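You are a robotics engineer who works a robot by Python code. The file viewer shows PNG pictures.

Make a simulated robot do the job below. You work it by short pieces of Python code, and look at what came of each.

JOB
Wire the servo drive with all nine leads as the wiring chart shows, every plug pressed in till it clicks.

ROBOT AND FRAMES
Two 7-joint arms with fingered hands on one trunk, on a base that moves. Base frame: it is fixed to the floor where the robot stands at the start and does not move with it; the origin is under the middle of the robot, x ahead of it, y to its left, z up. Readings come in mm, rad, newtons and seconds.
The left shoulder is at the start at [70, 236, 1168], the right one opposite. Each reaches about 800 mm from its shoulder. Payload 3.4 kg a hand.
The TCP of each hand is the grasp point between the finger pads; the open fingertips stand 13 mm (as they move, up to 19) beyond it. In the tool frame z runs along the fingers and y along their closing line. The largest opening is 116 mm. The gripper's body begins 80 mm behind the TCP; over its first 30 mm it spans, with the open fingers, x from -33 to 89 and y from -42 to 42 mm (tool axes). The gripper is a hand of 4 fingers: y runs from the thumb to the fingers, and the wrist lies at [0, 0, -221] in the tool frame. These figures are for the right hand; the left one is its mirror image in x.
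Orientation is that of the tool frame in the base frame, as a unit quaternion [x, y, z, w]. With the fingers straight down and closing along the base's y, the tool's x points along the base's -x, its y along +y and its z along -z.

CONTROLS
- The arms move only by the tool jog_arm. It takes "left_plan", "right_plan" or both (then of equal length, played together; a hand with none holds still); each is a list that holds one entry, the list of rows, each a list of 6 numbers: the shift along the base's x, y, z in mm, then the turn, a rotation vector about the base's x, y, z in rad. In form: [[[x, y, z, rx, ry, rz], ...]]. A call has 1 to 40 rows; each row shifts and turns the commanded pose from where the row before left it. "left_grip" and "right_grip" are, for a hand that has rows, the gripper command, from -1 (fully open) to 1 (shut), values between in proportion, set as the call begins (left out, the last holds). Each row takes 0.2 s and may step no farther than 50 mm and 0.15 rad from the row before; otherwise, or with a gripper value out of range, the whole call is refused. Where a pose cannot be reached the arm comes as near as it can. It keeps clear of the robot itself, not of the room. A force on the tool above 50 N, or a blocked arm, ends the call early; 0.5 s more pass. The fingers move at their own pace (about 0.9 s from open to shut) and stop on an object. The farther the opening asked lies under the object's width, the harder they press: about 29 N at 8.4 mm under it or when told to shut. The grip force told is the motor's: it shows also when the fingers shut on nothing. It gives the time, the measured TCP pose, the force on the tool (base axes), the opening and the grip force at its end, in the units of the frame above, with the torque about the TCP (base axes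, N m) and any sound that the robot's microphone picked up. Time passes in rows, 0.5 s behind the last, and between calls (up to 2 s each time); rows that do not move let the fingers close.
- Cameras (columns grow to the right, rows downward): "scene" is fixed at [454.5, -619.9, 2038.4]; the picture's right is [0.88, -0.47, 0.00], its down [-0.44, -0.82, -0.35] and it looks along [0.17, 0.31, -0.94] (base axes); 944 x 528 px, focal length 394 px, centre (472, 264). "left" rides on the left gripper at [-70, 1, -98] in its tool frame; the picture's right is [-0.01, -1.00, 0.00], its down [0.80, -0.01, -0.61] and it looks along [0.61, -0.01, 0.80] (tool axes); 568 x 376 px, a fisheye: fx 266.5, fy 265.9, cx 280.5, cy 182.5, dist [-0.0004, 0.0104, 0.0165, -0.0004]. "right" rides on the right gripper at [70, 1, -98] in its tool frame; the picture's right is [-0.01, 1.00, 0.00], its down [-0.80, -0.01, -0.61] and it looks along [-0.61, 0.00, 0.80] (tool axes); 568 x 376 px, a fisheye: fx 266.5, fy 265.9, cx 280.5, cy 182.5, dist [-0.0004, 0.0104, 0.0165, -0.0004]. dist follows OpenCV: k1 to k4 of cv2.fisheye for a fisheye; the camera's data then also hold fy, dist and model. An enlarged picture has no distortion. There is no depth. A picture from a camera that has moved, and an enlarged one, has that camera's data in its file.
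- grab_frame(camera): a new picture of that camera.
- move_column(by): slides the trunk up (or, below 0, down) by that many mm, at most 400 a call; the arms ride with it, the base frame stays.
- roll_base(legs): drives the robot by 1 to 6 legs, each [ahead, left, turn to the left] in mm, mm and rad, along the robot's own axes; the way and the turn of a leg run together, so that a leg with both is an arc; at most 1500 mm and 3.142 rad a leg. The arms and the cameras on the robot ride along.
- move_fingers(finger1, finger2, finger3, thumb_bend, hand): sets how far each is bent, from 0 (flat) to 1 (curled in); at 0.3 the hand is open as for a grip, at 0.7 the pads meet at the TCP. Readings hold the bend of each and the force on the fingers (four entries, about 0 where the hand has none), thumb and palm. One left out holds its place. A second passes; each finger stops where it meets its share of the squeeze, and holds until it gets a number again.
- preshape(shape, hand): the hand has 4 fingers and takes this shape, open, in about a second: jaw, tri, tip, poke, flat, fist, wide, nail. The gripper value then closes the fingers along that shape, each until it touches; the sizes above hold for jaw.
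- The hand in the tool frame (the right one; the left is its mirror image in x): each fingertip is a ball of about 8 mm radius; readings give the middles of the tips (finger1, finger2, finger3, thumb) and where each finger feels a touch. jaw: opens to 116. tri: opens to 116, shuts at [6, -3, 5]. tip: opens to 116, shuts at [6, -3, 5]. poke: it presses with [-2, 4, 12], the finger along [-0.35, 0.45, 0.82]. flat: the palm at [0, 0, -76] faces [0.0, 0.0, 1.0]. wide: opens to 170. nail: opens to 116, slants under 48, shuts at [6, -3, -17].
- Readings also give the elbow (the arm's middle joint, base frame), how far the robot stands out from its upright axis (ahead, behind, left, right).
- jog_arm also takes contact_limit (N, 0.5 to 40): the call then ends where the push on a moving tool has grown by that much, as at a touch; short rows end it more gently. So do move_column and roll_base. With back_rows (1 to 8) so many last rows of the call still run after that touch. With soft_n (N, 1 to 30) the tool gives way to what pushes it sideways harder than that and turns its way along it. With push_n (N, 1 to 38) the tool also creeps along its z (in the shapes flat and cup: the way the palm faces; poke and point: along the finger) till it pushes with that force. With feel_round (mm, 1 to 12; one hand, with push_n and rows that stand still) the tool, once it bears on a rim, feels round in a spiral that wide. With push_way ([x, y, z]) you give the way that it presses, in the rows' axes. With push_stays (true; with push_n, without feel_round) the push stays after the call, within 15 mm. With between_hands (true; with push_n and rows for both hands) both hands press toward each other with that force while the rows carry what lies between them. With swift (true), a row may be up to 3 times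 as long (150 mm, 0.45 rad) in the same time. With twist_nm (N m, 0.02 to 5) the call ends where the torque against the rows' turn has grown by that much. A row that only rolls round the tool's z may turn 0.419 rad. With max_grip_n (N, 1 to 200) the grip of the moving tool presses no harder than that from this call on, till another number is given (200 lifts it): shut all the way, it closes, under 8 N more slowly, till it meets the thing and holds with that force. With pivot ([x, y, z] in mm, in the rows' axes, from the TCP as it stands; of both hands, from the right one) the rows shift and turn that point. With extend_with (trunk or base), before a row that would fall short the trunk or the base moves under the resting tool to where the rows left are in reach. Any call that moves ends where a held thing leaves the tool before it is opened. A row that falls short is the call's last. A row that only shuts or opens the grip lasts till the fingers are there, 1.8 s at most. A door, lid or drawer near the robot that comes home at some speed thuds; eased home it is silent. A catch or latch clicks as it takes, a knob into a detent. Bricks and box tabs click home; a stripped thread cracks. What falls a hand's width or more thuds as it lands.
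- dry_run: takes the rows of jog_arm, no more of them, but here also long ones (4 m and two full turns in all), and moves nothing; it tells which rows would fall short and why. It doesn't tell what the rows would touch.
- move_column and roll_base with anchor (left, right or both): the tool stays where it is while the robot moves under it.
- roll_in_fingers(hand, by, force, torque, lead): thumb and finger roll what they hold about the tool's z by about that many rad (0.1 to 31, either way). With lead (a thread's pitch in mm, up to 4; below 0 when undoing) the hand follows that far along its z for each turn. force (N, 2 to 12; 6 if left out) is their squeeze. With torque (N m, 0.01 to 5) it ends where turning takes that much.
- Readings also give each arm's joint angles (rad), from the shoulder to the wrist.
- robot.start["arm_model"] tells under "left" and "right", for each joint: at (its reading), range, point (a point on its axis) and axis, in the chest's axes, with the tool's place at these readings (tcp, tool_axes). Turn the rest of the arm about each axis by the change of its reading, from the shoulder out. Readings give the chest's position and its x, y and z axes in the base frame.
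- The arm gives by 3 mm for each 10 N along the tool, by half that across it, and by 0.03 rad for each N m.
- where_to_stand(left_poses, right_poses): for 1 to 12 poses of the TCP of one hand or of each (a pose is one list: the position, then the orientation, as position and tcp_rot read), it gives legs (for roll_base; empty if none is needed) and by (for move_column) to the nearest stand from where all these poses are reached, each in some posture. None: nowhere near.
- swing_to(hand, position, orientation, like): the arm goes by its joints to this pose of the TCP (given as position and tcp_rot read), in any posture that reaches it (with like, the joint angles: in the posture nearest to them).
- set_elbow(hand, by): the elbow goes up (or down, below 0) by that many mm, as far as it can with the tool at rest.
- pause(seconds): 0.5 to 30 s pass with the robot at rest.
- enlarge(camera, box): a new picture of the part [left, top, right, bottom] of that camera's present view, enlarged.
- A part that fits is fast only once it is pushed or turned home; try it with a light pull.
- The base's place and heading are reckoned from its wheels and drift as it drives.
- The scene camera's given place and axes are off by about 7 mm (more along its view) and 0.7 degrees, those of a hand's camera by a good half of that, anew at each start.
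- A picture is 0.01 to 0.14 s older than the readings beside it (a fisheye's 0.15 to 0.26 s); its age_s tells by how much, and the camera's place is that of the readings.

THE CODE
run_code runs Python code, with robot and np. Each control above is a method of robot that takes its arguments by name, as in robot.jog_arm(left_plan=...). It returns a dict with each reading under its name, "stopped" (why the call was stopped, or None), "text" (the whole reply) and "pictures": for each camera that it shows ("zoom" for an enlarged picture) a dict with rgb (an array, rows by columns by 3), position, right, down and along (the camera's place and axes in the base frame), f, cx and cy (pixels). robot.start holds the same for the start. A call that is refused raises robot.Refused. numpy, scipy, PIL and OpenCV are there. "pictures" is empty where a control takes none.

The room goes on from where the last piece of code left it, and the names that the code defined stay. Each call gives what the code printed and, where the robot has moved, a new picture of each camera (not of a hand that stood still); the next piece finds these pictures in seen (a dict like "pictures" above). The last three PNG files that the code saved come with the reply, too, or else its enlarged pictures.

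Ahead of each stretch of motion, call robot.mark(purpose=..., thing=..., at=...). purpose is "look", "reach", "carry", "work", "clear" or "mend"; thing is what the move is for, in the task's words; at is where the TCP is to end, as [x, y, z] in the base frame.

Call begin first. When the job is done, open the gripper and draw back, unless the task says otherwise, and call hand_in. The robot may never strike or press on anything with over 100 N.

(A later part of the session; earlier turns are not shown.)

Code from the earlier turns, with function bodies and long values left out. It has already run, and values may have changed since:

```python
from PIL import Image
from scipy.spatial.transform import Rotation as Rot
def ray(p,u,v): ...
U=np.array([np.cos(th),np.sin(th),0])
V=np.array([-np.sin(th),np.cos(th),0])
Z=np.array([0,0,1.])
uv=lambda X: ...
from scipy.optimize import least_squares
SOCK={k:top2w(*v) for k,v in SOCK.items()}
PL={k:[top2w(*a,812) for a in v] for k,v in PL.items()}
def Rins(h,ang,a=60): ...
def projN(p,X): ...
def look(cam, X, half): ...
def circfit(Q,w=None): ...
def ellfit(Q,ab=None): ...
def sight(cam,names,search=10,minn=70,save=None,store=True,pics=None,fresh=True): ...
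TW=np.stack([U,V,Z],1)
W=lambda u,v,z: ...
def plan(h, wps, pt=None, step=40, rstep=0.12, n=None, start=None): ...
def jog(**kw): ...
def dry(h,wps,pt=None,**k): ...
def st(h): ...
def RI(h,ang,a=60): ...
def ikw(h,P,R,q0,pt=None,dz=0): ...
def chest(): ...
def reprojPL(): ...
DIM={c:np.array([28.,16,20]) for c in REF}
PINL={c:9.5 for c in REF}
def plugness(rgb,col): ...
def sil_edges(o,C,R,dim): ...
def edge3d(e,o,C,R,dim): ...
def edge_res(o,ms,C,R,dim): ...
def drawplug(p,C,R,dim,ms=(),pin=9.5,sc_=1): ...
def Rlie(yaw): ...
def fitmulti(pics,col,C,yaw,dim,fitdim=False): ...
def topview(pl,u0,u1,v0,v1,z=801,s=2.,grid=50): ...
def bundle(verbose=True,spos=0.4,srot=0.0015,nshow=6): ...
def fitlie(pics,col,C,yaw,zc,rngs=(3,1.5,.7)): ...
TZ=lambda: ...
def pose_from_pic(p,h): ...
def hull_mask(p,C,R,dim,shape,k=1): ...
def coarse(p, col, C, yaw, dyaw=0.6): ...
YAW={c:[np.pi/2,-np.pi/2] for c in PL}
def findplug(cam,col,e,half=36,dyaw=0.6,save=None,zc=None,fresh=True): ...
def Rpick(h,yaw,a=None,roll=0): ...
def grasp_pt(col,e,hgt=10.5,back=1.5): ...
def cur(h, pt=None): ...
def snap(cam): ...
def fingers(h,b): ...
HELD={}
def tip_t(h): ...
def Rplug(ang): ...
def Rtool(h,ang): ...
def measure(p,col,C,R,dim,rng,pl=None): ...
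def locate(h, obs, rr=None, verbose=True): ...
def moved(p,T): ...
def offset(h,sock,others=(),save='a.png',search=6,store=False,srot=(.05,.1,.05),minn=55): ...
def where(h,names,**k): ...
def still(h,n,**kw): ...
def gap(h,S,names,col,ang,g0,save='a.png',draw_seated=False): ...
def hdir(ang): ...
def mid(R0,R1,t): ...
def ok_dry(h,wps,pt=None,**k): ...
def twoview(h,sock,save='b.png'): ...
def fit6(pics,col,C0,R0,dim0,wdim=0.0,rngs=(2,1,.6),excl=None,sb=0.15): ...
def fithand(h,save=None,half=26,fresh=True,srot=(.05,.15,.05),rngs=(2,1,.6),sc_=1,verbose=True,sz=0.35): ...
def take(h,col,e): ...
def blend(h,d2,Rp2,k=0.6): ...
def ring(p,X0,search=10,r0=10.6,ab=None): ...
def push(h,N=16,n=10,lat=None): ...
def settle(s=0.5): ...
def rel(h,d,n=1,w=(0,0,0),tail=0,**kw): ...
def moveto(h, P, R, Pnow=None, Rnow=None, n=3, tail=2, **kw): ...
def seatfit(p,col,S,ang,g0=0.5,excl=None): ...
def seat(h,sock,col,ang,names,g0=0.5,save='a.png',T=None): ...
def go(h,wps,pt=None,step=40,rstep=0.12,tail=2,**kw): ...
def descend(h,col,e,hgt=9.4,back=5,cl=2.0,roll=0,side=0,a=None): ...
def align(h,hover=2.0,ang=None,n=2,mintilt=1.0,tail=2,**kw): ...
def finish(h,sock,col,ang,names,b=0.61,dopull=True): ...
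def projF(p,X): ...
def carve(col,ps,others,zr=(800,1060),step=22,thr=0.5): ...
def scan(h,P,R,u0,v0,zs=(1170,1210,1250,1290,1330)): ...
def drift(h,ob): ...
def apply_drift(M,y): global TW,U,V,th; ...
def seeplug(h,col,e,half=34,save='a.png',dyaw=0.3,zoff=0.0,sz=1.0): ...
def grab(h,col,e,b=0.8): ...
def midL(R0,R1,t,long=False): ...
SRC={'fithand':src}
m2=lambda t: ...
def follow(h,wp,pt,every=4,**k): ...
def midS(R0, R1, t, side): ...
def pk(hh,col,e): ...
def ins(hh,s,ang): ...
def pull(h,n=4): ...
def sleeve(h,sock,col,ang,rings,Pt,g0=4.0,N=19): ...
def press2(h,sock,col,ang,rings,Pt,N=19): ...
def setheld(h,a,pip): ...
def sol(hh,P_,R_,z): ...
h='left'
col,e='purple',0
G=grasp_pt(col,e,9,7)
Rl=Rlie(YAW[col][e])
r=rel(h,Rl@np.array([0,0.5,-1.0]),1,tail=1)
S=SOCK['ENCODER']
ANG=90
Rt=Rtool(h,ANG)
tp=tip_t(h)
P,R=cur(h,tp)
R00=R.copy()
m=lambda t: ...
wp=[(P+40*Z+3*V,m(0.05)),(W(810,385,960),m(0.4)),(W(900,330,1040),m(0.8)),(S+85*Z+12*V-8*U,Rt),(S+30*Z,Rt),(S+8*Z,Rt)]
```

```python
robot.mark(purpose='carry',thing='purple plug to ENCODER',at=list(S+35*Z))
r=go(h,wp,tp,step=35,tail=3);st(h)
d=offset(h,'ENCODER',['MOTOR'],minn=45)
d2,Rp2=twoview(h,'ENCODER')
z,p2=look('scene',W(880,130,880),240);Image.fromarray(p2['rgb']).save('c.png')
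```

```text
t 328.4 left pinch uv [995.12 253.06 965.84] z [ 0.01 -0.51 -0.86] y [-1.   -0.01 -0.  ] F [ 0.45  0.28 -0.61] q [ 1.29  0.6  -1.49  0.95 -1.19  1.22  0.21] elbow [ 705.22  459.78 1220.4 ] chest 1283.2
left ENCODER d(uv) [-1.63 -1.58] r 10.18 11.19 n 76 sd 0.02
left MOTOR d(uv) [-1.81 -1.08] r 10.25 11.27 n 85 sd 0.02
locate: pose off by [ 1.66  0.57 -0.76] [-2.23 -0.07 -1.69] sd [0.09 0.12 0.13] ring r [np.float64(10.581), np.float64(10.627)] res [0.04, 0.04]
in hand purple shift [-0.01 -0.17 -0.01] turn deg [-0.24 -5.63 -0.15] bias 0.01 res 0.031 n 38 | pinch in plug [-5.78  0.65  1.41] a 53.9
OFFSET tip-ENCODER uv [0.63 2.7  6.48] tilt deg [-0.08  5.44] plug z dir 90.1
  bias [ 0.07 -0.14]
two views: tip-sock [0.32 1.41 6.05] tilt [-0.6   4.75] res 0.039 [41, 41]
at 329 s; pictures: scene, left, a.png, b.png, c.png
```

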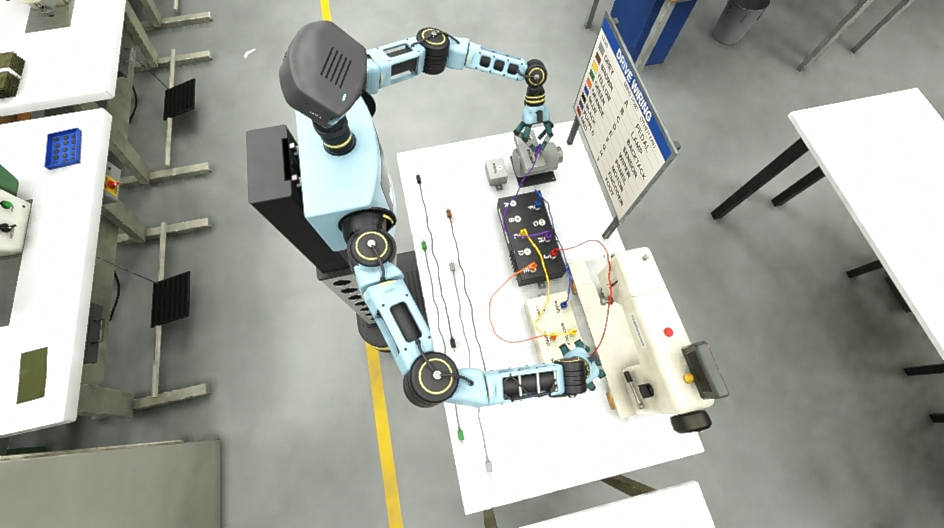

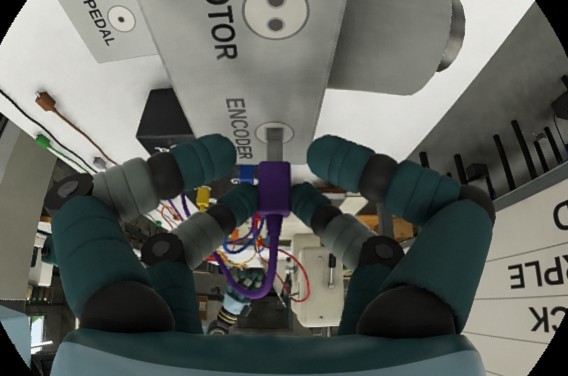

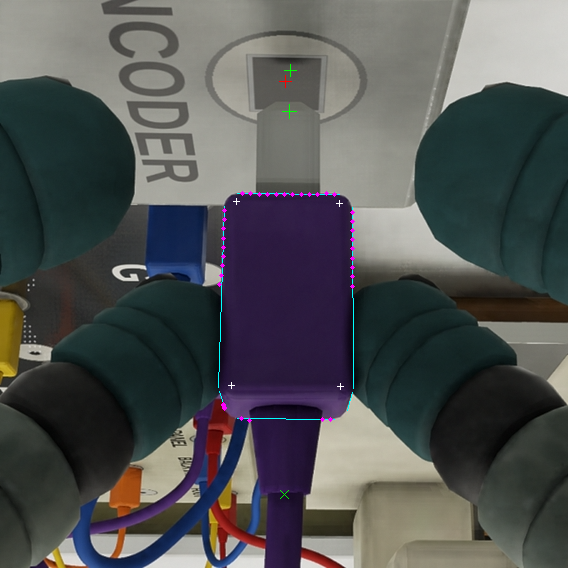

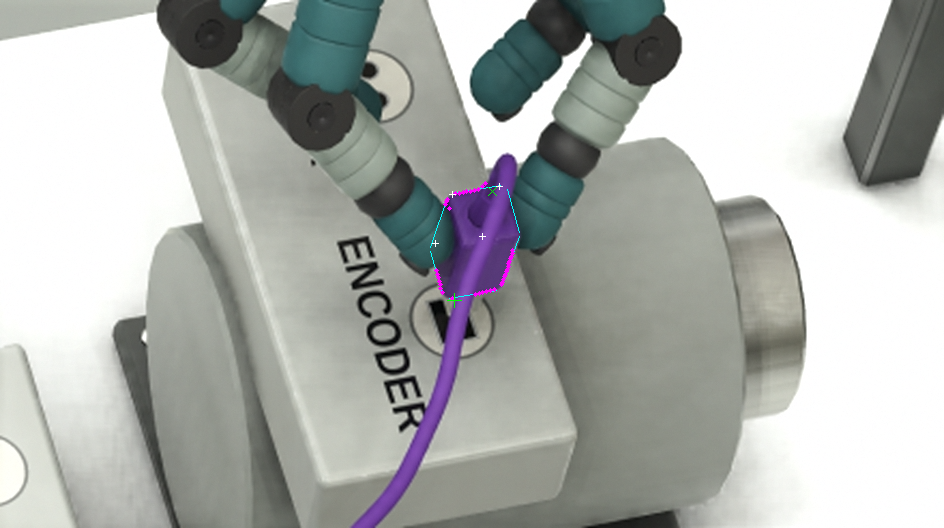

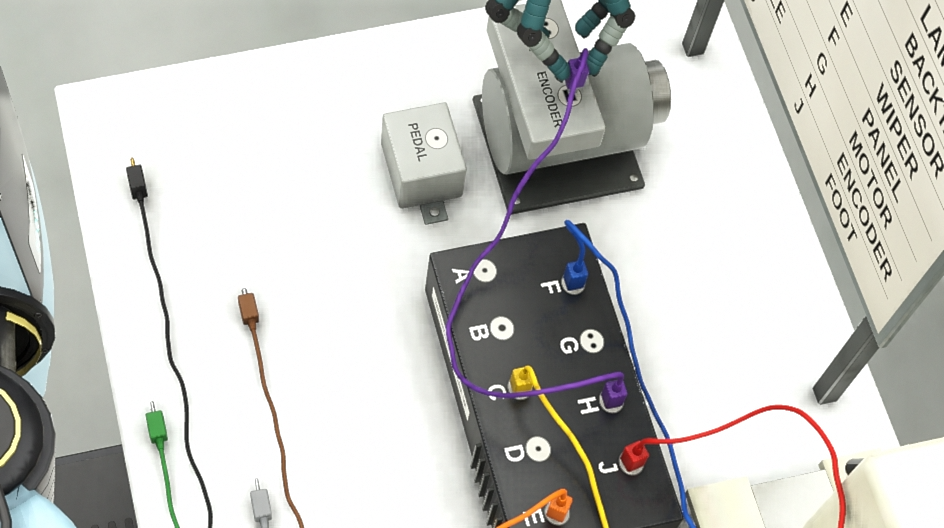

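```python
blend(h,d2,Rp2,0.4)
r=align(h,2.5,ang=90,tail=3)
d=offset(h,'ENCODER',['MOTOR'],minn=45)
d2,Rp2=twoview(h,'ENCODER')
```

```text
left ENCODER d(uv) [-2.09 -4.5 ] r 10.37 11.41 n 76 sd 0.02
left MOTOR d(uv) [-1.87 -2.12] r 10.41 11.45 n 90 sd 0.02
locate: pose off by [ 2.04  0.54 -1.96] [ 0.15 -0.03  1.95] sd [0.08 0.13 0.11] ring r [np.float64(10.558), np.float64(10.604)] res [0.03, 0.03]
in hand purple shift [ 0.11 -0.11  0.02] turn deg [-0.74 -1.35  0.26] bias 0.09 res 0.036 n 36 | pinch in plug [-5.89  0.59  1.39] a 52.6
OFFSET tip-ENCODER uv [-0.25  2.01  2.78] tilt deg [0.28 1.89] plug z dir 91.1
  bias [ 0.03 -0.08]
two views: tip-sock [-1.2   0.47  2.54] tilt [-1.08 -0.09] res 0.084 [44, 42]
at 331 s; pictures: scene, left, a.png, b.png
```

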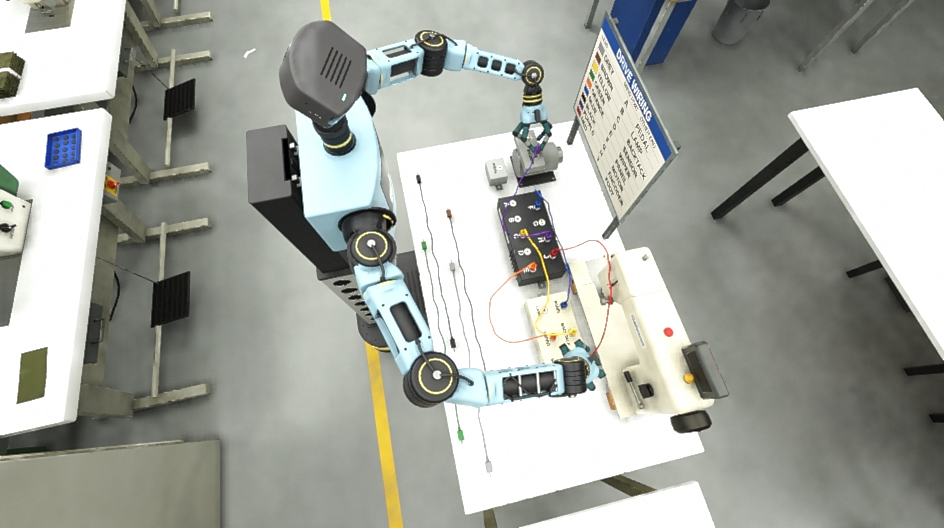

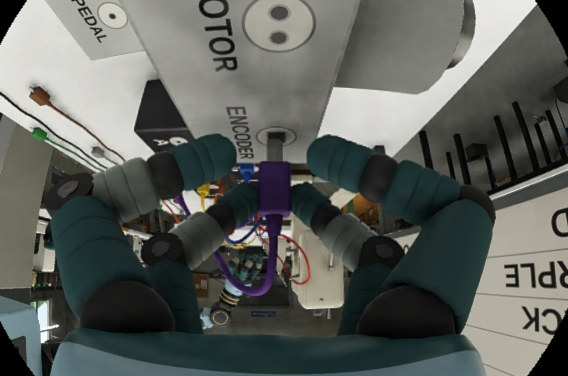

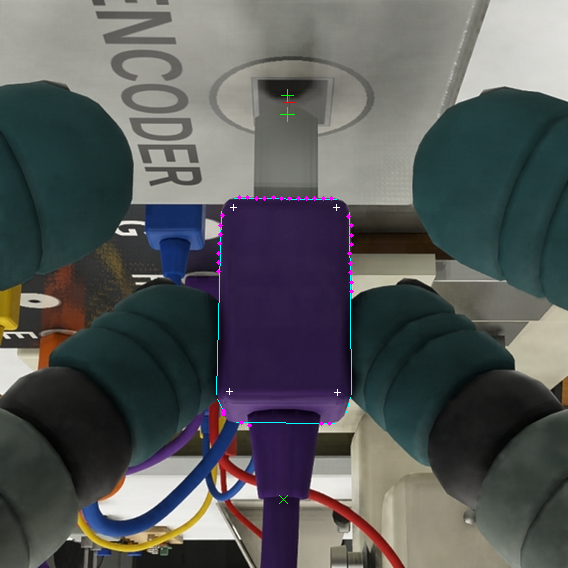

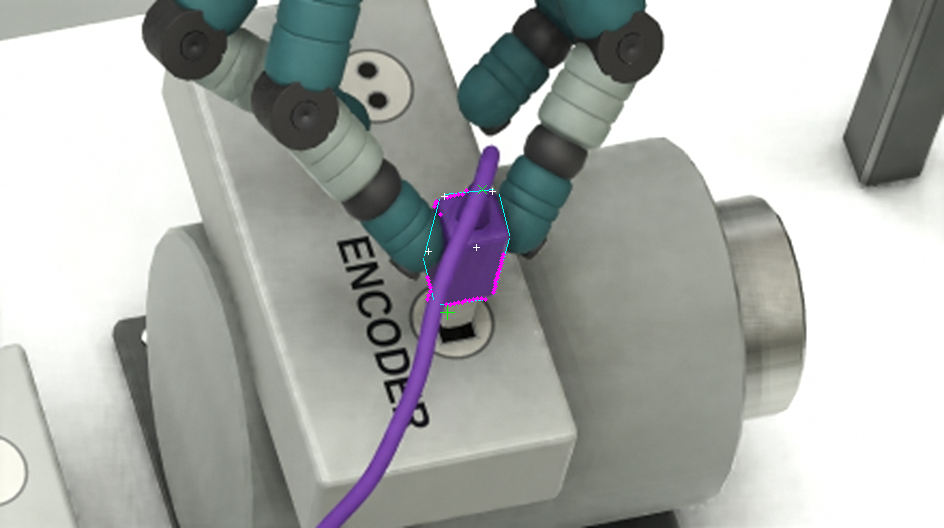

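```python
def pushrot(h,ang,lat,N=18,n0=4,n=13,a=61):
    P,R=cur(h);w=Rot.from_matrix(TW@Rins(h,ang,a)@R.T).as_rotvec();ax=R[:,1];w=ax*(w@ax)
    rows=[list(np.r_[lat[:2],0,0,0,0])]+[[0,0,0,0,0,0]]*(n0-1);Rc=R
    for i in range(3):
        Rn=Rot.from_rotvec(w/3).as_matrix()@Rc;dx=(Rc-Rn)@HELD[h]['pin'];Rc=Rn;rows.append(list(np.r_[dx[:2],0,w/3]))
    rows+=[[0,0,0,0,0,0]]*(n-len(rows))
    r=jog(**{h+'_plan':rows},push_n=N,push_way=[0,0,-1]);st(h);print(r[h+'_finger forces'],r[h+'_fingertips'][1:3],'F end',TW.T@np.array(r[h+'_wrist_force']))
    return 'snap' in r['text'] or 'click' in r['text']
robot.mark(purpose='work',thing='press the purple plug into ENCODER',at=list(S+19*Z))
ok=pushrot(h,90,TW@np.array([0.4,-1.5,0]),N=18,n0=4,n=12);print(ok)
if ok: Pt,T,g=finish(h,'ENCODER','purple',90,['MOTOR'])
else: Pt,T,g=seat(h,'ENCODER','purple',90,['MOTOR'],g0=3.0)
```

```text
!! None ['heard: snap']
t 333.9 left pinch uv [995.63 252.31 939.74] z [ 0.02 -0.5  -0.87] y [-1.   -0.01 -0.01] F [ 0.7   0.51 11.23] q [ 1.24  0.57 -1.49  0.9  -1.2   1.18  0.17] elbow [ 702.83  452.28 1204.8 ] chest 1282.7
[1.1, 11.3, 12.0, 0.0, 0.0, 0.1] [[18.7, 11.8, 1.9], [18.5, -14.5, 2.1]] F end [ 0.82  0.02 13.1 ]
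True
pull: from 13.1 N, rose 0.3 mean [0.19, 1.2, 3.03] [0.0, 10.3, 10.2, 0.0, 0.0, 0.1]
t 336.5 None ff [0.0, 0.3, 0.2, 0.0, 0.0, 0.1] tips [[19.4, 21.0, 4.7], [19.0, -20.0, 6.1]] touch [None, None, [13.7, -22.8, 14.4], None] grip 0.3 F [0.07 0.22 0.73]
left MOTOR d(uv) [-1.17 -2.52] r 10.59 11.65 n 90 sd 0.02
locate: pose off by [ 1.19  0.27 -2.67] [-0.09 -0.   -0.04] sd [0.14 0.14 0.2 ] ring r [np.float64(10.594)] res [0.0]
pinch rel socket [-1.45 -1.3   9.88]
purple seat gap 0.20 lateral [ 0.22 -0.  ] tilt [-0.06  0.77] dir 90 bias 0.07 res 0.052 n 64
at 337 s; pictures: scene, left, a.png
```

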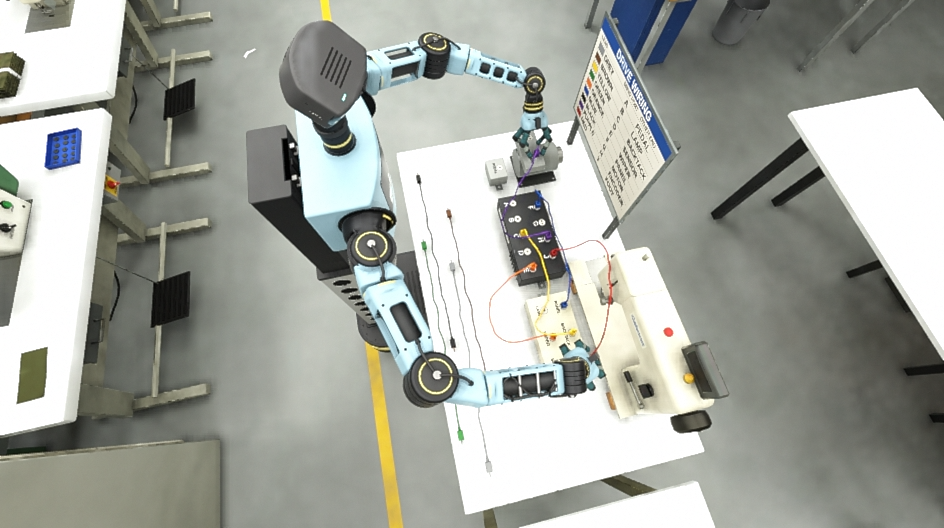

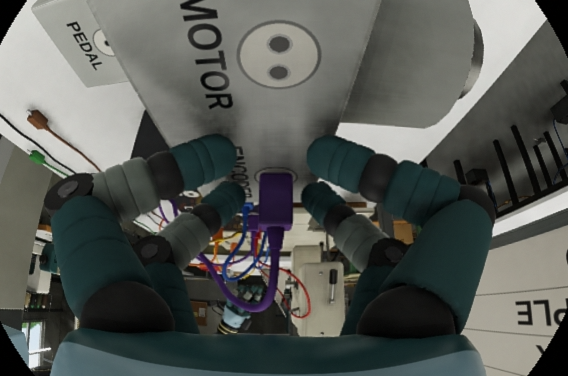

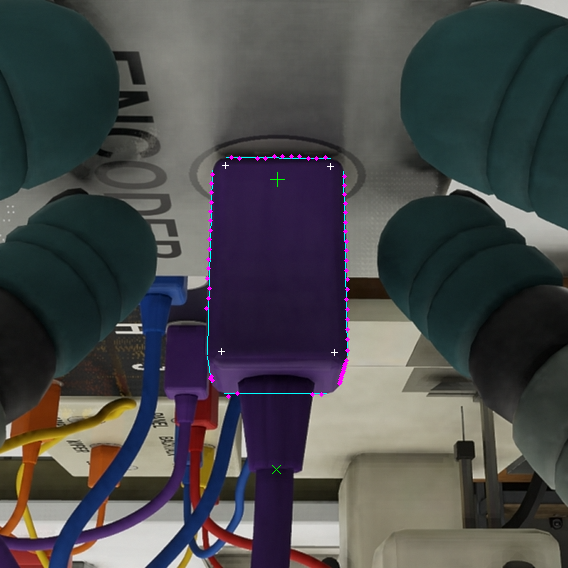

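```python
def rows2(wl,wr,ptl=None,ptr=None,**k):
    a=plan('left',wl,ptl,**k);b=plan('right',wr,ptr,**k);n=max(len(a),len(b))
    if len(a)<n:a=plan('left',wl,ptl,n=n,**k)
    if len(b)<n:b=plan('right',wr,ptr,n=n,**k)
    n=max(len(a),len(b));z6=[[0,0,0,0,0,0]]
    return a+z6*(n-len(a)),b+z6*(n-len(b))
def dry2(a,b):
    t=robot.dry_run(left_plan=[a],right_plan=[b])['text'].split('\n');print(len(a),t[:2]);return t[0].startswith('every row')
h='right';col,e='black',1
findplug('scene',col,e,half=45,save='b.png');findplug('scene',col,0,half=45)
PL[col][e]=PL[col][e]-1.5*V
G=grasp_pt(col,e,9,7);Rg=Rpick(h,YAW[col][e]);P,R=cur(h)
wr=[(W(880,-420,1020),mid(R,Rg,0.2)),(W(720,-390,1000),mid(R,Rg,0.6)),(G+90*Z-25*V+15*U,mid(R,Rg,0.95)),(G+26*Z,Rg)]
Pl,Rl_=cur('left');Rgl=Rpick('left',YAW[col][0])
wl=[(Pl+32*V+50*Z,Rl_),(W(950,370,1060),Rl_),(W(720,480,1020),mid(Rl_,Rgl,0.45))]
ok_dry(h,wr+[(G,Rg)]);a,b=rows2(wl,wr);dry2(a,b)
```

```text
black R scene uv [ 598.03 -273.83  806.85] yaw -90.0 score 0.83 res 0.13 n 75
black L scene uv [599.19 331.17 806.85] yaw 89.6 score 0.75 res 0.08 n 74
19 rows: every row is in reach
19 ['every row is in reach', 'left fingertips at the last pose, as now bent (base frame): [[811.0, 311.0, 1048.0], [801.0, 279.0, 1020.0], [842.0, 268.0, 1019.0], [850.0, 300.0, 1048.0]]']
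at 337 s; pictures: scene, b.png
```

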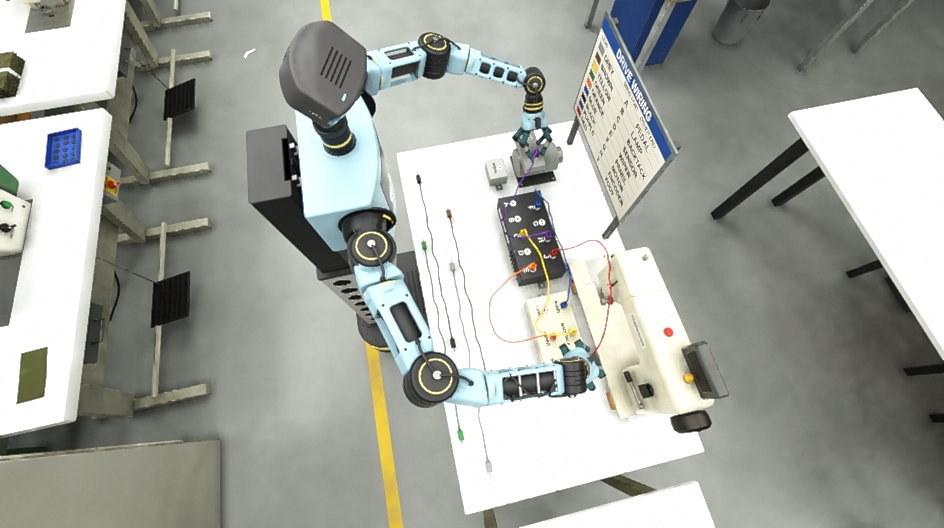

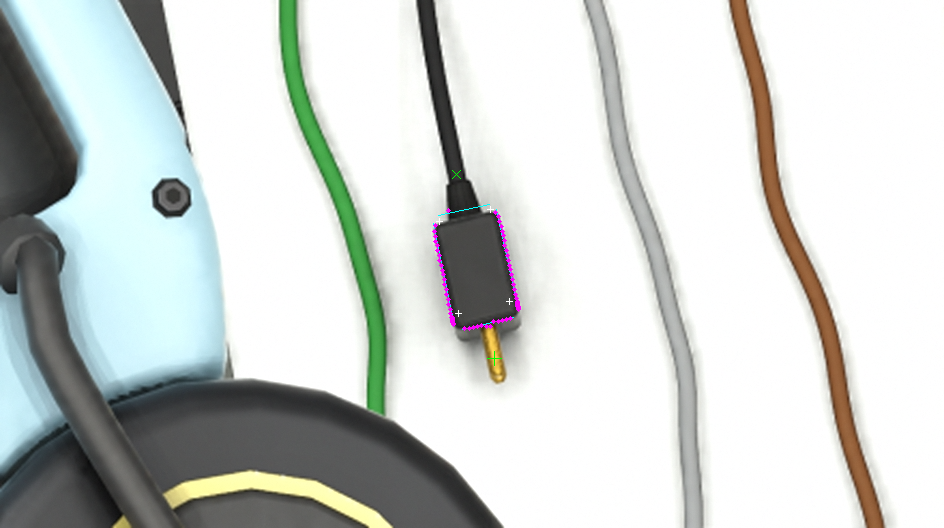

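```python
def coarse_rows(rows,k=2):
    out=[]
    for i in range(0,len(rows),k):
        t=np.zeros(3);Rr=Rot.identity()
        for rw in rows[i:i+k]:t+=rw[:3];Rr=Rot.from_rotvec(rw[3:])*Rr
        out.append(list(np.r_[t,Rr.as_rotvec()]))
    return out
def longdry(h,wps,pt=None,k=2):
    rows=coarse_rows(plan(h,wps,pt),k);t=robot.dry_run(**{h+'_plan':[rows]})['text'].split('\n')[0];print(len(rows),'rows:',t);return t.startswith('every row')
S=SOCK['G'];Rt=TW@Rins(h,270,60);m=lambda t:mid(Rg,Rt,t)
on=[(G,Rg),(G+50*Z,m(0.05)),(W(690,-250,1000),m(0.4)),(W(820,-120,1050),m(0.75)),(W(945,10,1030),m(0.97)),(S+90*Z,Rt),(S+19*Z,Rt)]
longdry(h,wr+on);longdry(h,wr+on[:-2]+[(S+19*Z,TW@Rins(h,270,52))])
```

```text
19 rows: right hand would fall short: row 11, 12, 13 (row 11: joint 4 at its end (1 is at the shoulder); short by 25.0 mm and 0.07 rad; another posture of the arm reaches the last pose; with extend_with the robot looks for a place from which the rows are in reach)
19 rows: right hand would fall short: row 11, 12, 13 (row 11: joint 4 at its end (1 is at the shoulder); short by 21.0 mm and 0.07 rad; another posture of the arm reaches the last pose; with extend_with the robot looks for a place from which the rows are in reach)
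at 337 s; pictures: scene
```

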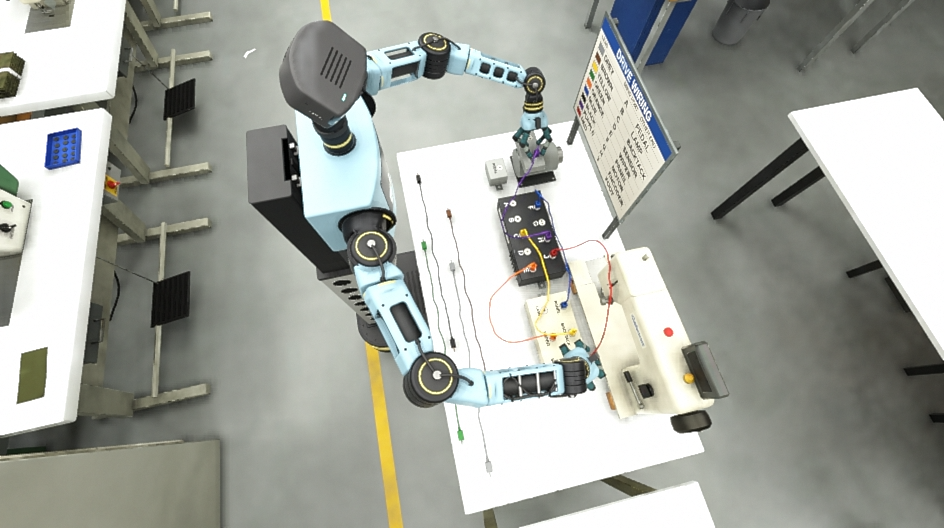

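```python
on=[(G,Rg),(G+50*Z,Rg),(W(680,-240,965),m(0.1)),(W(790,-150,1030),m(0.45)),(W(930,-10,1040),m(0.9)),(S+90*Z,Rt),(S+19*Z,Rt)]
if longdry(h,wr+on):
    robot.mark(purpose='reach',thing='black lead, right plug',at=list(G))
    z6=[[0,0,0,0,0,0]]*3
    r=jog(left_plan=a+z6,right_plan=b+z6);st('right');st('left')
    q,p=seeplug(h,col,e,half=40)
```

```text
20 rows: every row is in reach
t 342.2 right pinch uv [ 601.04 -268.61  833.05] z [ 0.   -0.87 -0.5 ] y [-1. -0.  0.] F [-0.12 -0.04 -0.25] q [ 1.03  0.74 -2.3   2.04  0.75 -1.99 -1.34] elbow [ 646.09 -311.41 1160.3 ] chest 1283.4
t 342.2 left pinch uv [ 719.23  482.45 1019.06] z [ 0.01  0.19 -0.98] y [-1.    0.   -0.01] F [-0.06 -0.01  0.02] q [ 1.45  1.74 -1.61  2.33 -1.83  1.55  0.61] elbow [ 451.88  601.91 1285.6 ] chest 1283.4
black R right uv [ 595.72 -280.09  806.85] yaw -89.9 score 0.87 res 0.33 n 74
  fit [ 595.79 -279.53  807.54] yaw -89.6 bias 0.27 res 0.066 n 74 pinch in plug frame [-11.93   4.9   25.74]
at 342 s; pictures: scene, right, left, a.png
```

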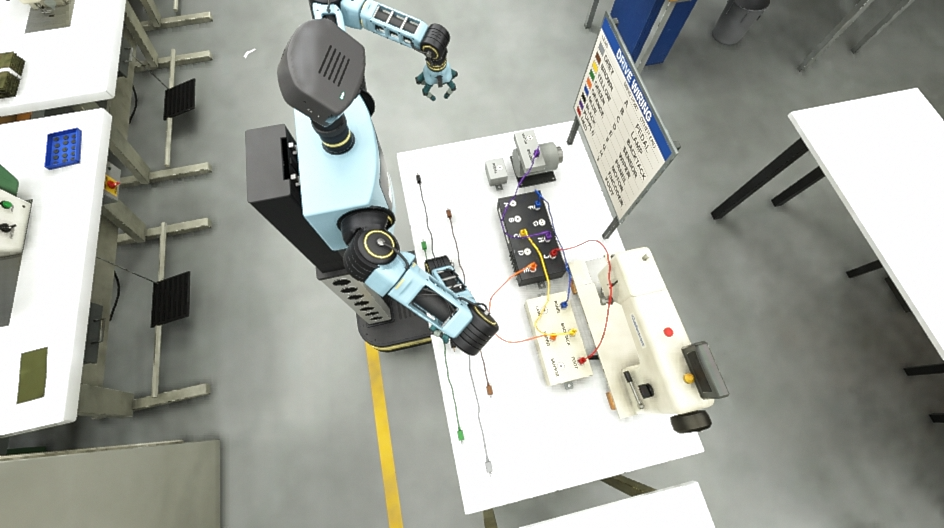

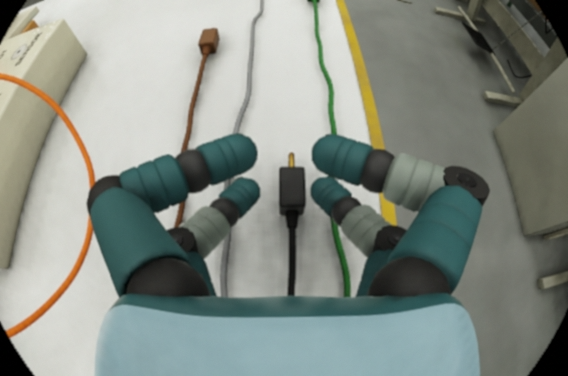

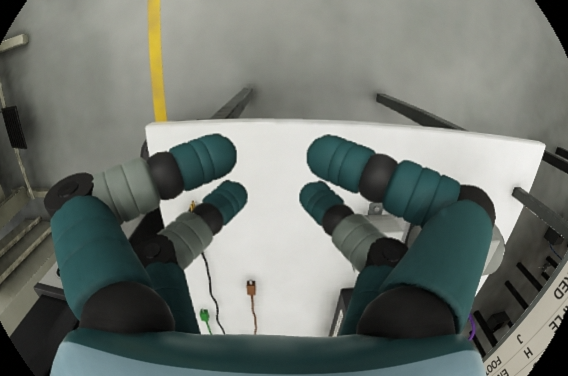

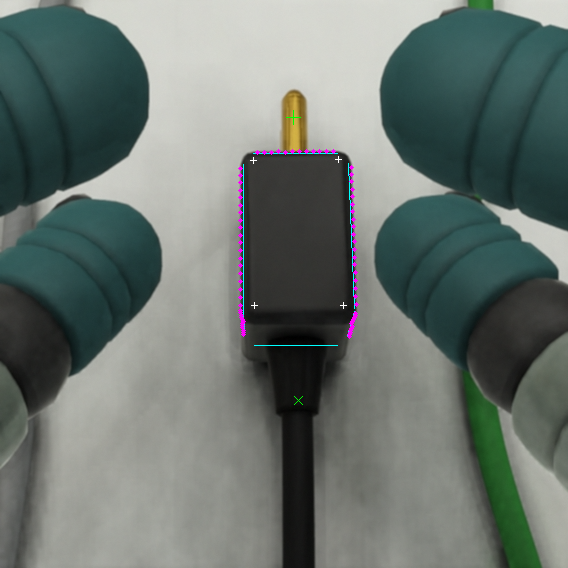

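```python
print(PINL,TZ())
z,ph=look('right',PL[col][1]+4*Z,30);Image.fromarray(ph['rgb']).save('a.png')
snap('scene');z,ps=look('scene',PL[col][0],32);Image.fromarray(ps['rgb']).save('b.png')
```

```text
{'yellow': 9.5, 'orange': 9.5, 'purple': 14.2, 'red': 9.5, 'blue': 14.2, 'brown': 9.5, 'green': 9.5, 'grey': 9.5, 'black': 9.5} 798.8524190651153
at 342 s; pictures: a.png, b.png
```

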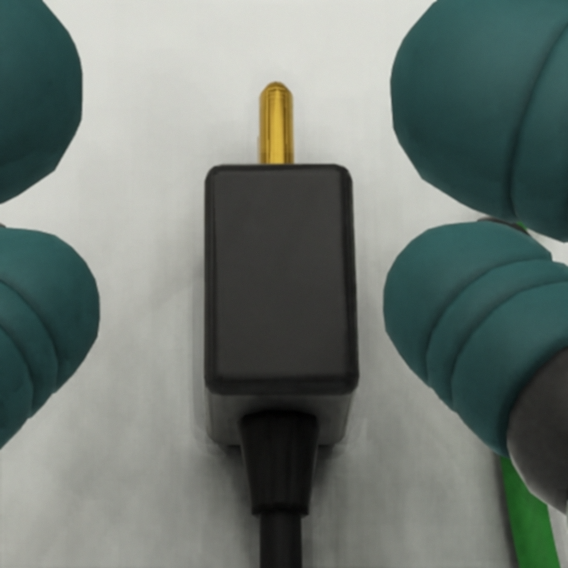

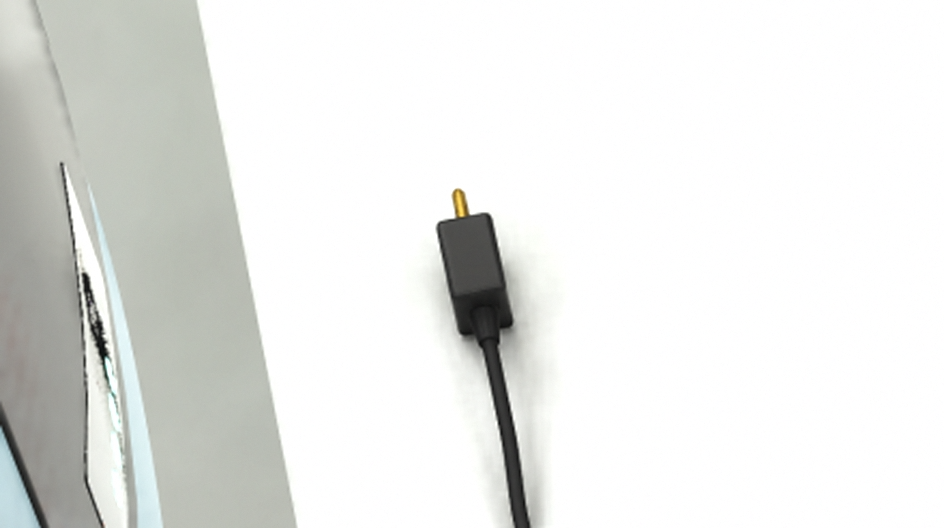

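```python
BLACKMAX=150
def fitH(p,col,C,yaw,H0,freeL=False):
    x=np.r_[C[:2],yaw,H0,25.68,15.66];pl=plugness(p['rgb'],col)
    ps_=lambda y:(np.r_[y[:2],TZ()+y[3]/2+0.1],Rlie(y[2]),np.array([y[4],y[5],y[3]]))
    for rng in(3,2,1.2,.7):
        ms=measure(p,col,*ps_(x),rng,pl)
        s=least_squares(lambda y:np.r_[edge_res(p['position'],ms,*ps_(y)),(y[4:]-[25.68,15.66])*(0.2 if freeL else 5),(y[3]-H0)*0.01],x,loss='soft_l1',f_scale=0.15);x=s.x
    print(uv(np.r_[x[:2],0]),np.degrees(x[2]),x[3:],len(ms),np.median(np.abs(s.fun)))
    return drawplug(p,*ps_(x),ms,13),x
i1,x1=fitH(ph,col,PL[col][1]+2*V,YAW[col][1],21);i2,x2=fitH(ps,col,PL[col][0]-2*V,YAW[col][0],21)
Image.fromarray(i1).save('a.png');Image.fromarray(i2).save('b.png')
```

```text
[ 596.38 -273.94    0.  ] -92.36488313377336 [28.48 25.69 15.64] 66 0.19832980225530794
[599.23 325.24   0.  ] 89.8227841630939 [24.53 25.68 15.67] 94 0.059858755374788686
at 342 s; pictures: a.png, b.png
```

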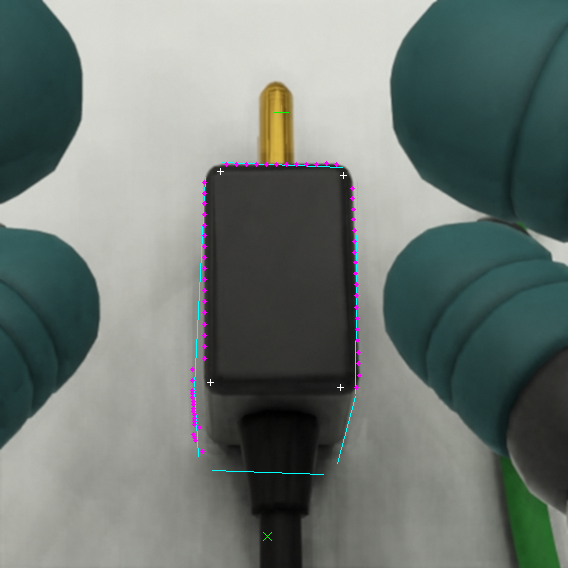

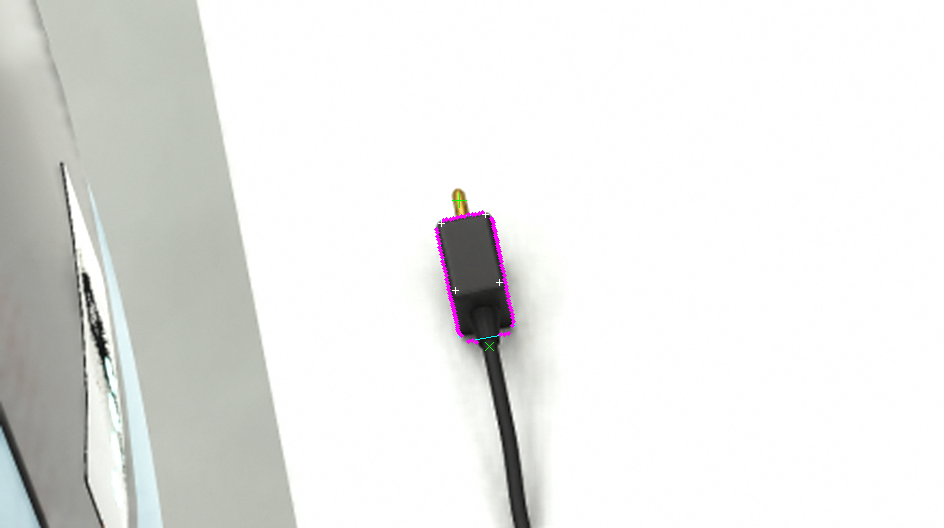

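```python
BLACKMAX=95
i2,x2=fitH(ps,col,PL[col][0]-4*V,YAW[col][0],20)
BLACKMAX=105
i1,x1=fitH(ph,col,W(596,-276.5,808),np.radians(-89.7),20)
Image.fromarray(i1).save('a.png');Image.fromarray(i2).save('b.png')
# hand picture by hand: rear bottom edge, top rear edge, top front edge, pin tip, sleeve end
def hit(p,x,y,z):
    o,d=ray(p,x,y);return uv(o+d*(z-o[2])/d[2])
print('bottom rear',hit(ph,212,446,TZ()+.5),hit(ph,343,446,TZ()+.5))
for H_ in(18,20,22):print(H_,'top front',hit(ph,278,165,TZ()+H_-.3)[1],'top rear',hit(ph,281,388,TZ()+H_-.4)[1],'w',hit(ph,204.5,370,TZ()+H_-1.2)[0]-hit(ph,358,370,TZ()+H_-1.2)[0],'pin',hit(ph,276,82,TZ()+H_/2+4)[1],'sleeve',hit(ph,280,513,TZ()+H_/2)[1])
```

```text
[599.23 327.08   0.  ] 89.72834235368579 [21.94 25.68 15.68] 77 0.06349407895860393
[ 595.9 -277.7    0. ] -89.59913070048286 [20.9  25.66 15.68] 82 0.11238856649930673
bottom rear [ 603.14 -264.33  799.35] [ 588.29 -264.35  799.35]
18 top front -291.36782154713796 top rear -265.8273596225162 w 16.022312601047588 pin -304.3362577660981 sleeve -254.72403848149378
20 top front -290.39568996840546 top rear -265.19710933943935 w 15.809385325109588 pin -303.78094875323626 sleeve -254.49617662754872
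22 top front -289.42355838967296 top rear -264.56685905636243 w 15.596458049171588 pin -303.22563974037445 sleeve -254.2683147736036
at 342 s; pictures: a.png, b.png
```

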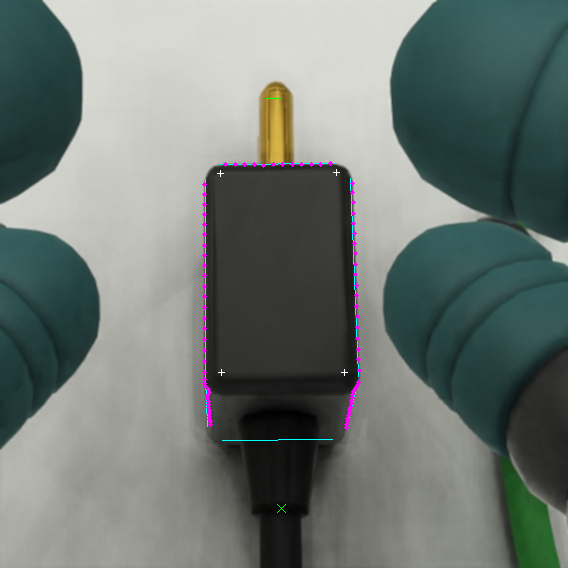

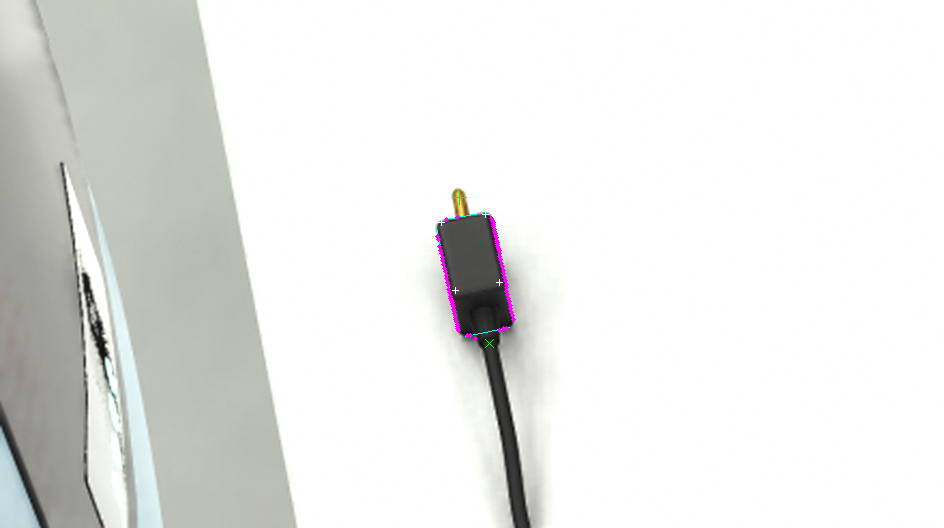

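```python
DIM['black']=np.array([25.68,15.66,21.8]);PINL['black']=13.4;BLACKMAX=105
src=SRC['findplug'].replace("C[2]=TZ()+8 if","C[2]=TZ()+DIM[col][2]/2+0.1 if");SRC['findplug']=src;exec(src)
PL[col][0]=np.r_[x2[:2],TZ()+11];YAW[col][0]=x2[2];PL[col][1]=np.r_[x1[:2],TZ()+11];YAW[col][1]=x1[2]
q,p=seeplug(h,col,e,half=34,save='b.png')
fingers(h,0.635)
descend(h,col,e,hgt=8.6,back=6.0)
q,p=seeplug(h,col,e,half=34)
```

```text
black R right uv [ 595.93 -277.26  809.85] yaw -89.8 score 0.89 res 0.07 n 82
  fit [ 595.91 -277.44  809.49] yaw -89.7 bias -0.00 res 0.089 n 82 pinch in plug frame [-9.85  4.75 23.79]
t 343.1 None ff [0.1, 0.0, 0.0, 0.0, 0.0, 0.0] tips [[-18.7, 18.0, 4.6], [-18.4, -18.0, 3.6]] touch None grip 0.1 F [ 0.12  0.28 -0.27]
t 344.7 right pinch uv [ 592.96 -271.66  810.75] z [ 0.   -0.87 -0.5 ] y [-1. -0.  0.] F [-0.36 -0.2  -0.1 ] q [ 0.97  0.71 -2.31  1.97  0.73 -1.94 -1.33] elbow [ 642.45 -307.95 1143.5 ] chest 1283.4
[0.0, 0.0, 0.2, 0.0, 0.0, 0.1] None
black R right uv [ 596.27 -277.35  809.85] yaw -90.3 score 0.86 res 0.03 n 68
  fit [ 596.28 -277.03  810.41] yaw -90.5 bias 0.02 res 0.038 n 68 pinch in plug frame [-4.82 -2.01  0.3 ]
at 345 s; pictures: scene, right, b.png, a.png
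```

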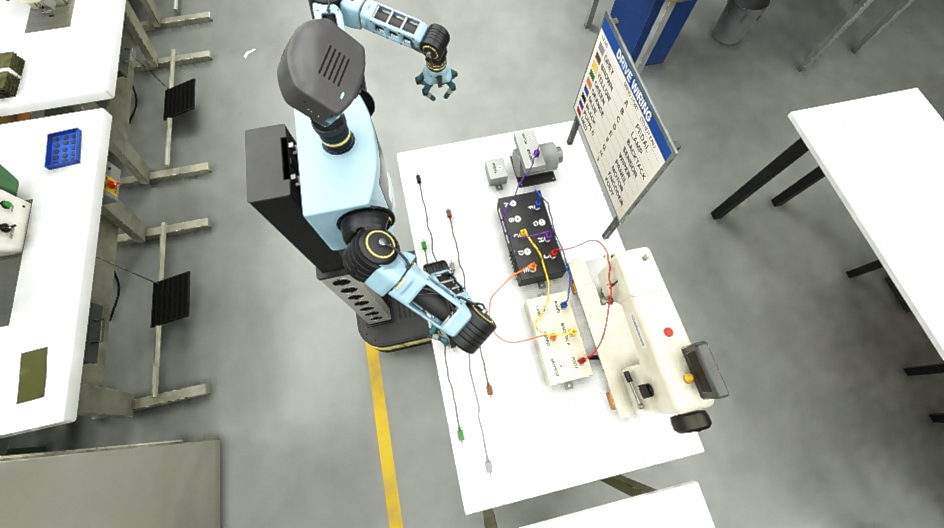

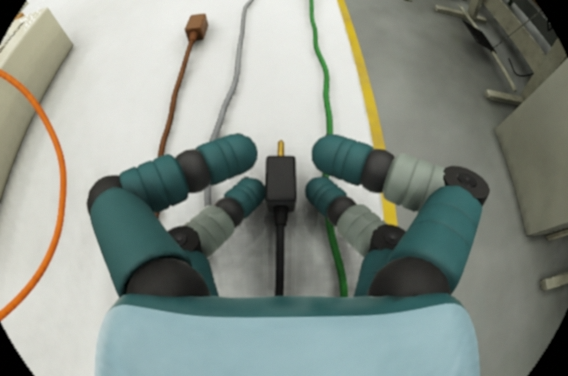

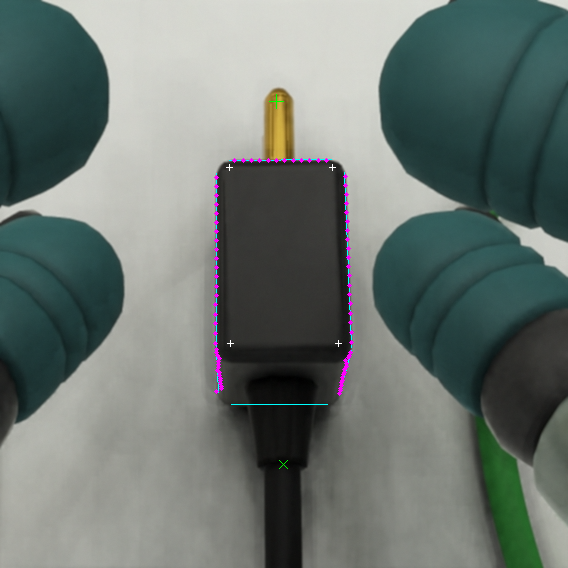

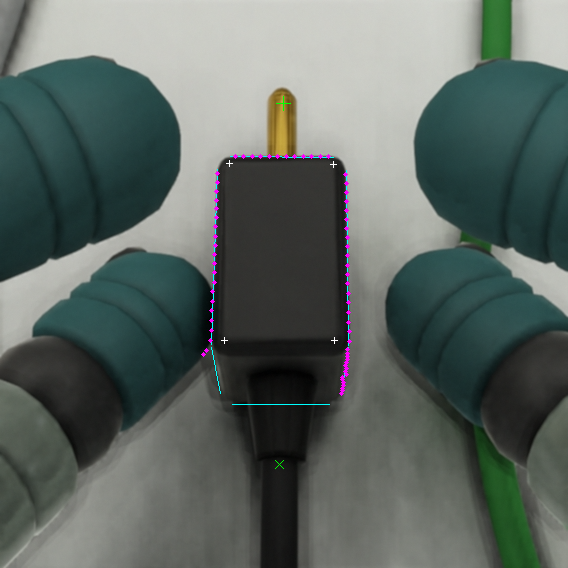

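```python
Rl=Rlie(YAW[col][e]);r=rel(h,Rl@np.array([0,1.7,0]),1,tail=1);print(r['right_finger forces'])
grab(h,col,e)
S=SOCK['G'];ANG=270;Rt=Rtool(h,ANG);tp=tip_t(h);P,R=cur(h,tp);R00=R.copy();m=lambda t:mid(R00,Rt,t)
wp=[(P+45*Z,R),(W(680,-265,965),m(0.1)),(W(790,-170,1020),m(0.45)),(W(925,-20,1025),m(0.9)),(S+85*Z-5*U,Rt),(S+30*Z,Rt),(S+9*Z,Rt)]
ok_dry(h,wp+[(S-14*Z,Rt)],tp,step=38)
```

```text
[0.1, 0.0, 0.0, 0.0, 0.1, 0.0]
t 346.1 None ff [0.0, 8.7, 8.7, 0.1, 0.0, 0.0] tips [[-19.2, 13.9, 3.0], [-19.2, -12.0, 3.8]] touch [None, [-19.1, 7.9, 4.4], [-18.9, -7.3, 3.5], None] grip 8.8 F [-0.38 -0.01 -0.11]
black R right uv [ 594.42 -277.99  809.85] yaw -90.3 score 0.84 res 0.08 n 63
  fit [ 594.43 -277.13  811.46] yaw -90.2 bias 0.02 res 0.054 n 61 pinch in plug frame [-4.27  0.67 -1.8 ]
in hand black shift [ 0.02 -0.1  -0.02] turn deg [-0.18  0.04  0.23] bias -0.02 res 0.007 n 34 | pinch in plug [-5.85 -0.19 -1.3 ] a 59.8
23 rows: every row is in reach
at 346 s; pictures: scene, b.png
```

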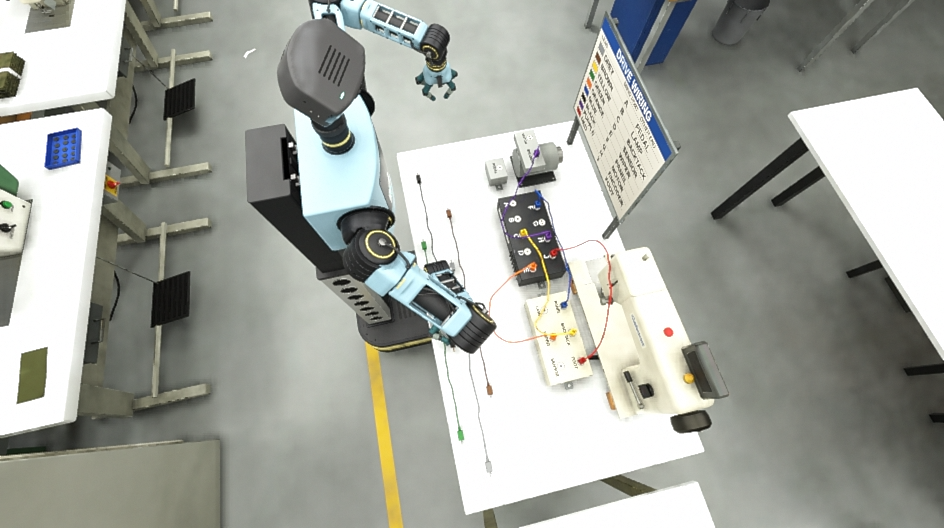

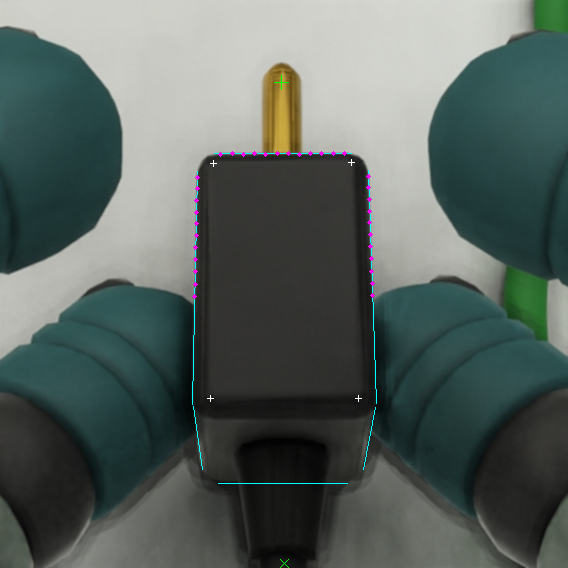

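```python
wp=[(P+45*Z,R),(W(680,-255,965),m(0.1)),(W(790,-140,1000),m(0.45)),(W(915,0,1000),m(0.9)),(S+85*Z-5*U,Rt),(S+30*Z,Rt),(S+10*Z,Rt)]
if ok_dry(h,wp+[(S-14*Z,Rt)],tp,step=38):
    robot.mark(purpose='carry',thing='black plug to port G',at=list(S+35*Z))
    r=go(h,wp[:5]+[(S+60*Z,Rt)],tp,step=38,tail=2);st(h)
    im=fithand(h,save='a.png',half=34,srot=(.05,.12,.05))
    ob=sight(h,['G','A','B','D'],8,minn=45,store=False,fresh=False,save='b.png')
    snap('scene');z,p2=look('scene',W(800,130,880),280);Image.fromarray(p2['rgb']).save('c.png')
```

```text
22 rows: every row is in reach
t 350.7 right pinch uv [966.32  40.44 960.85] z [ 0.    0.5  -0.87] y [-1.  0. -0.] F [ 0.34  0.29 -1.03] q [ 1.3   0.51 -1.56  1.16  1.86 -1.06 -2.64] elbow [ 715.44 -251.75 1216.8 ] chest 1283.7
in hand black shift [5.35 1.27 0.08] turn deg [  4.1  -48.44   4.55] bias 0.35 res 0.177 n 39 | pinch in plug [-9.5  -0.92  2.75] a 11.2
right G d(uv) [-2.32  0.99] r 10.08 11.09 n 90 sd 0.03
right A d(uv) [-2.55  0.93] r 10.13 11.15 n 61 sd 0.03
right B d(uv) [-2.42  0.87] r 10.12 11.13 n 90 sd 0.02
at 351 s; pictures: scene, right, a.png, b.png, c.png
```

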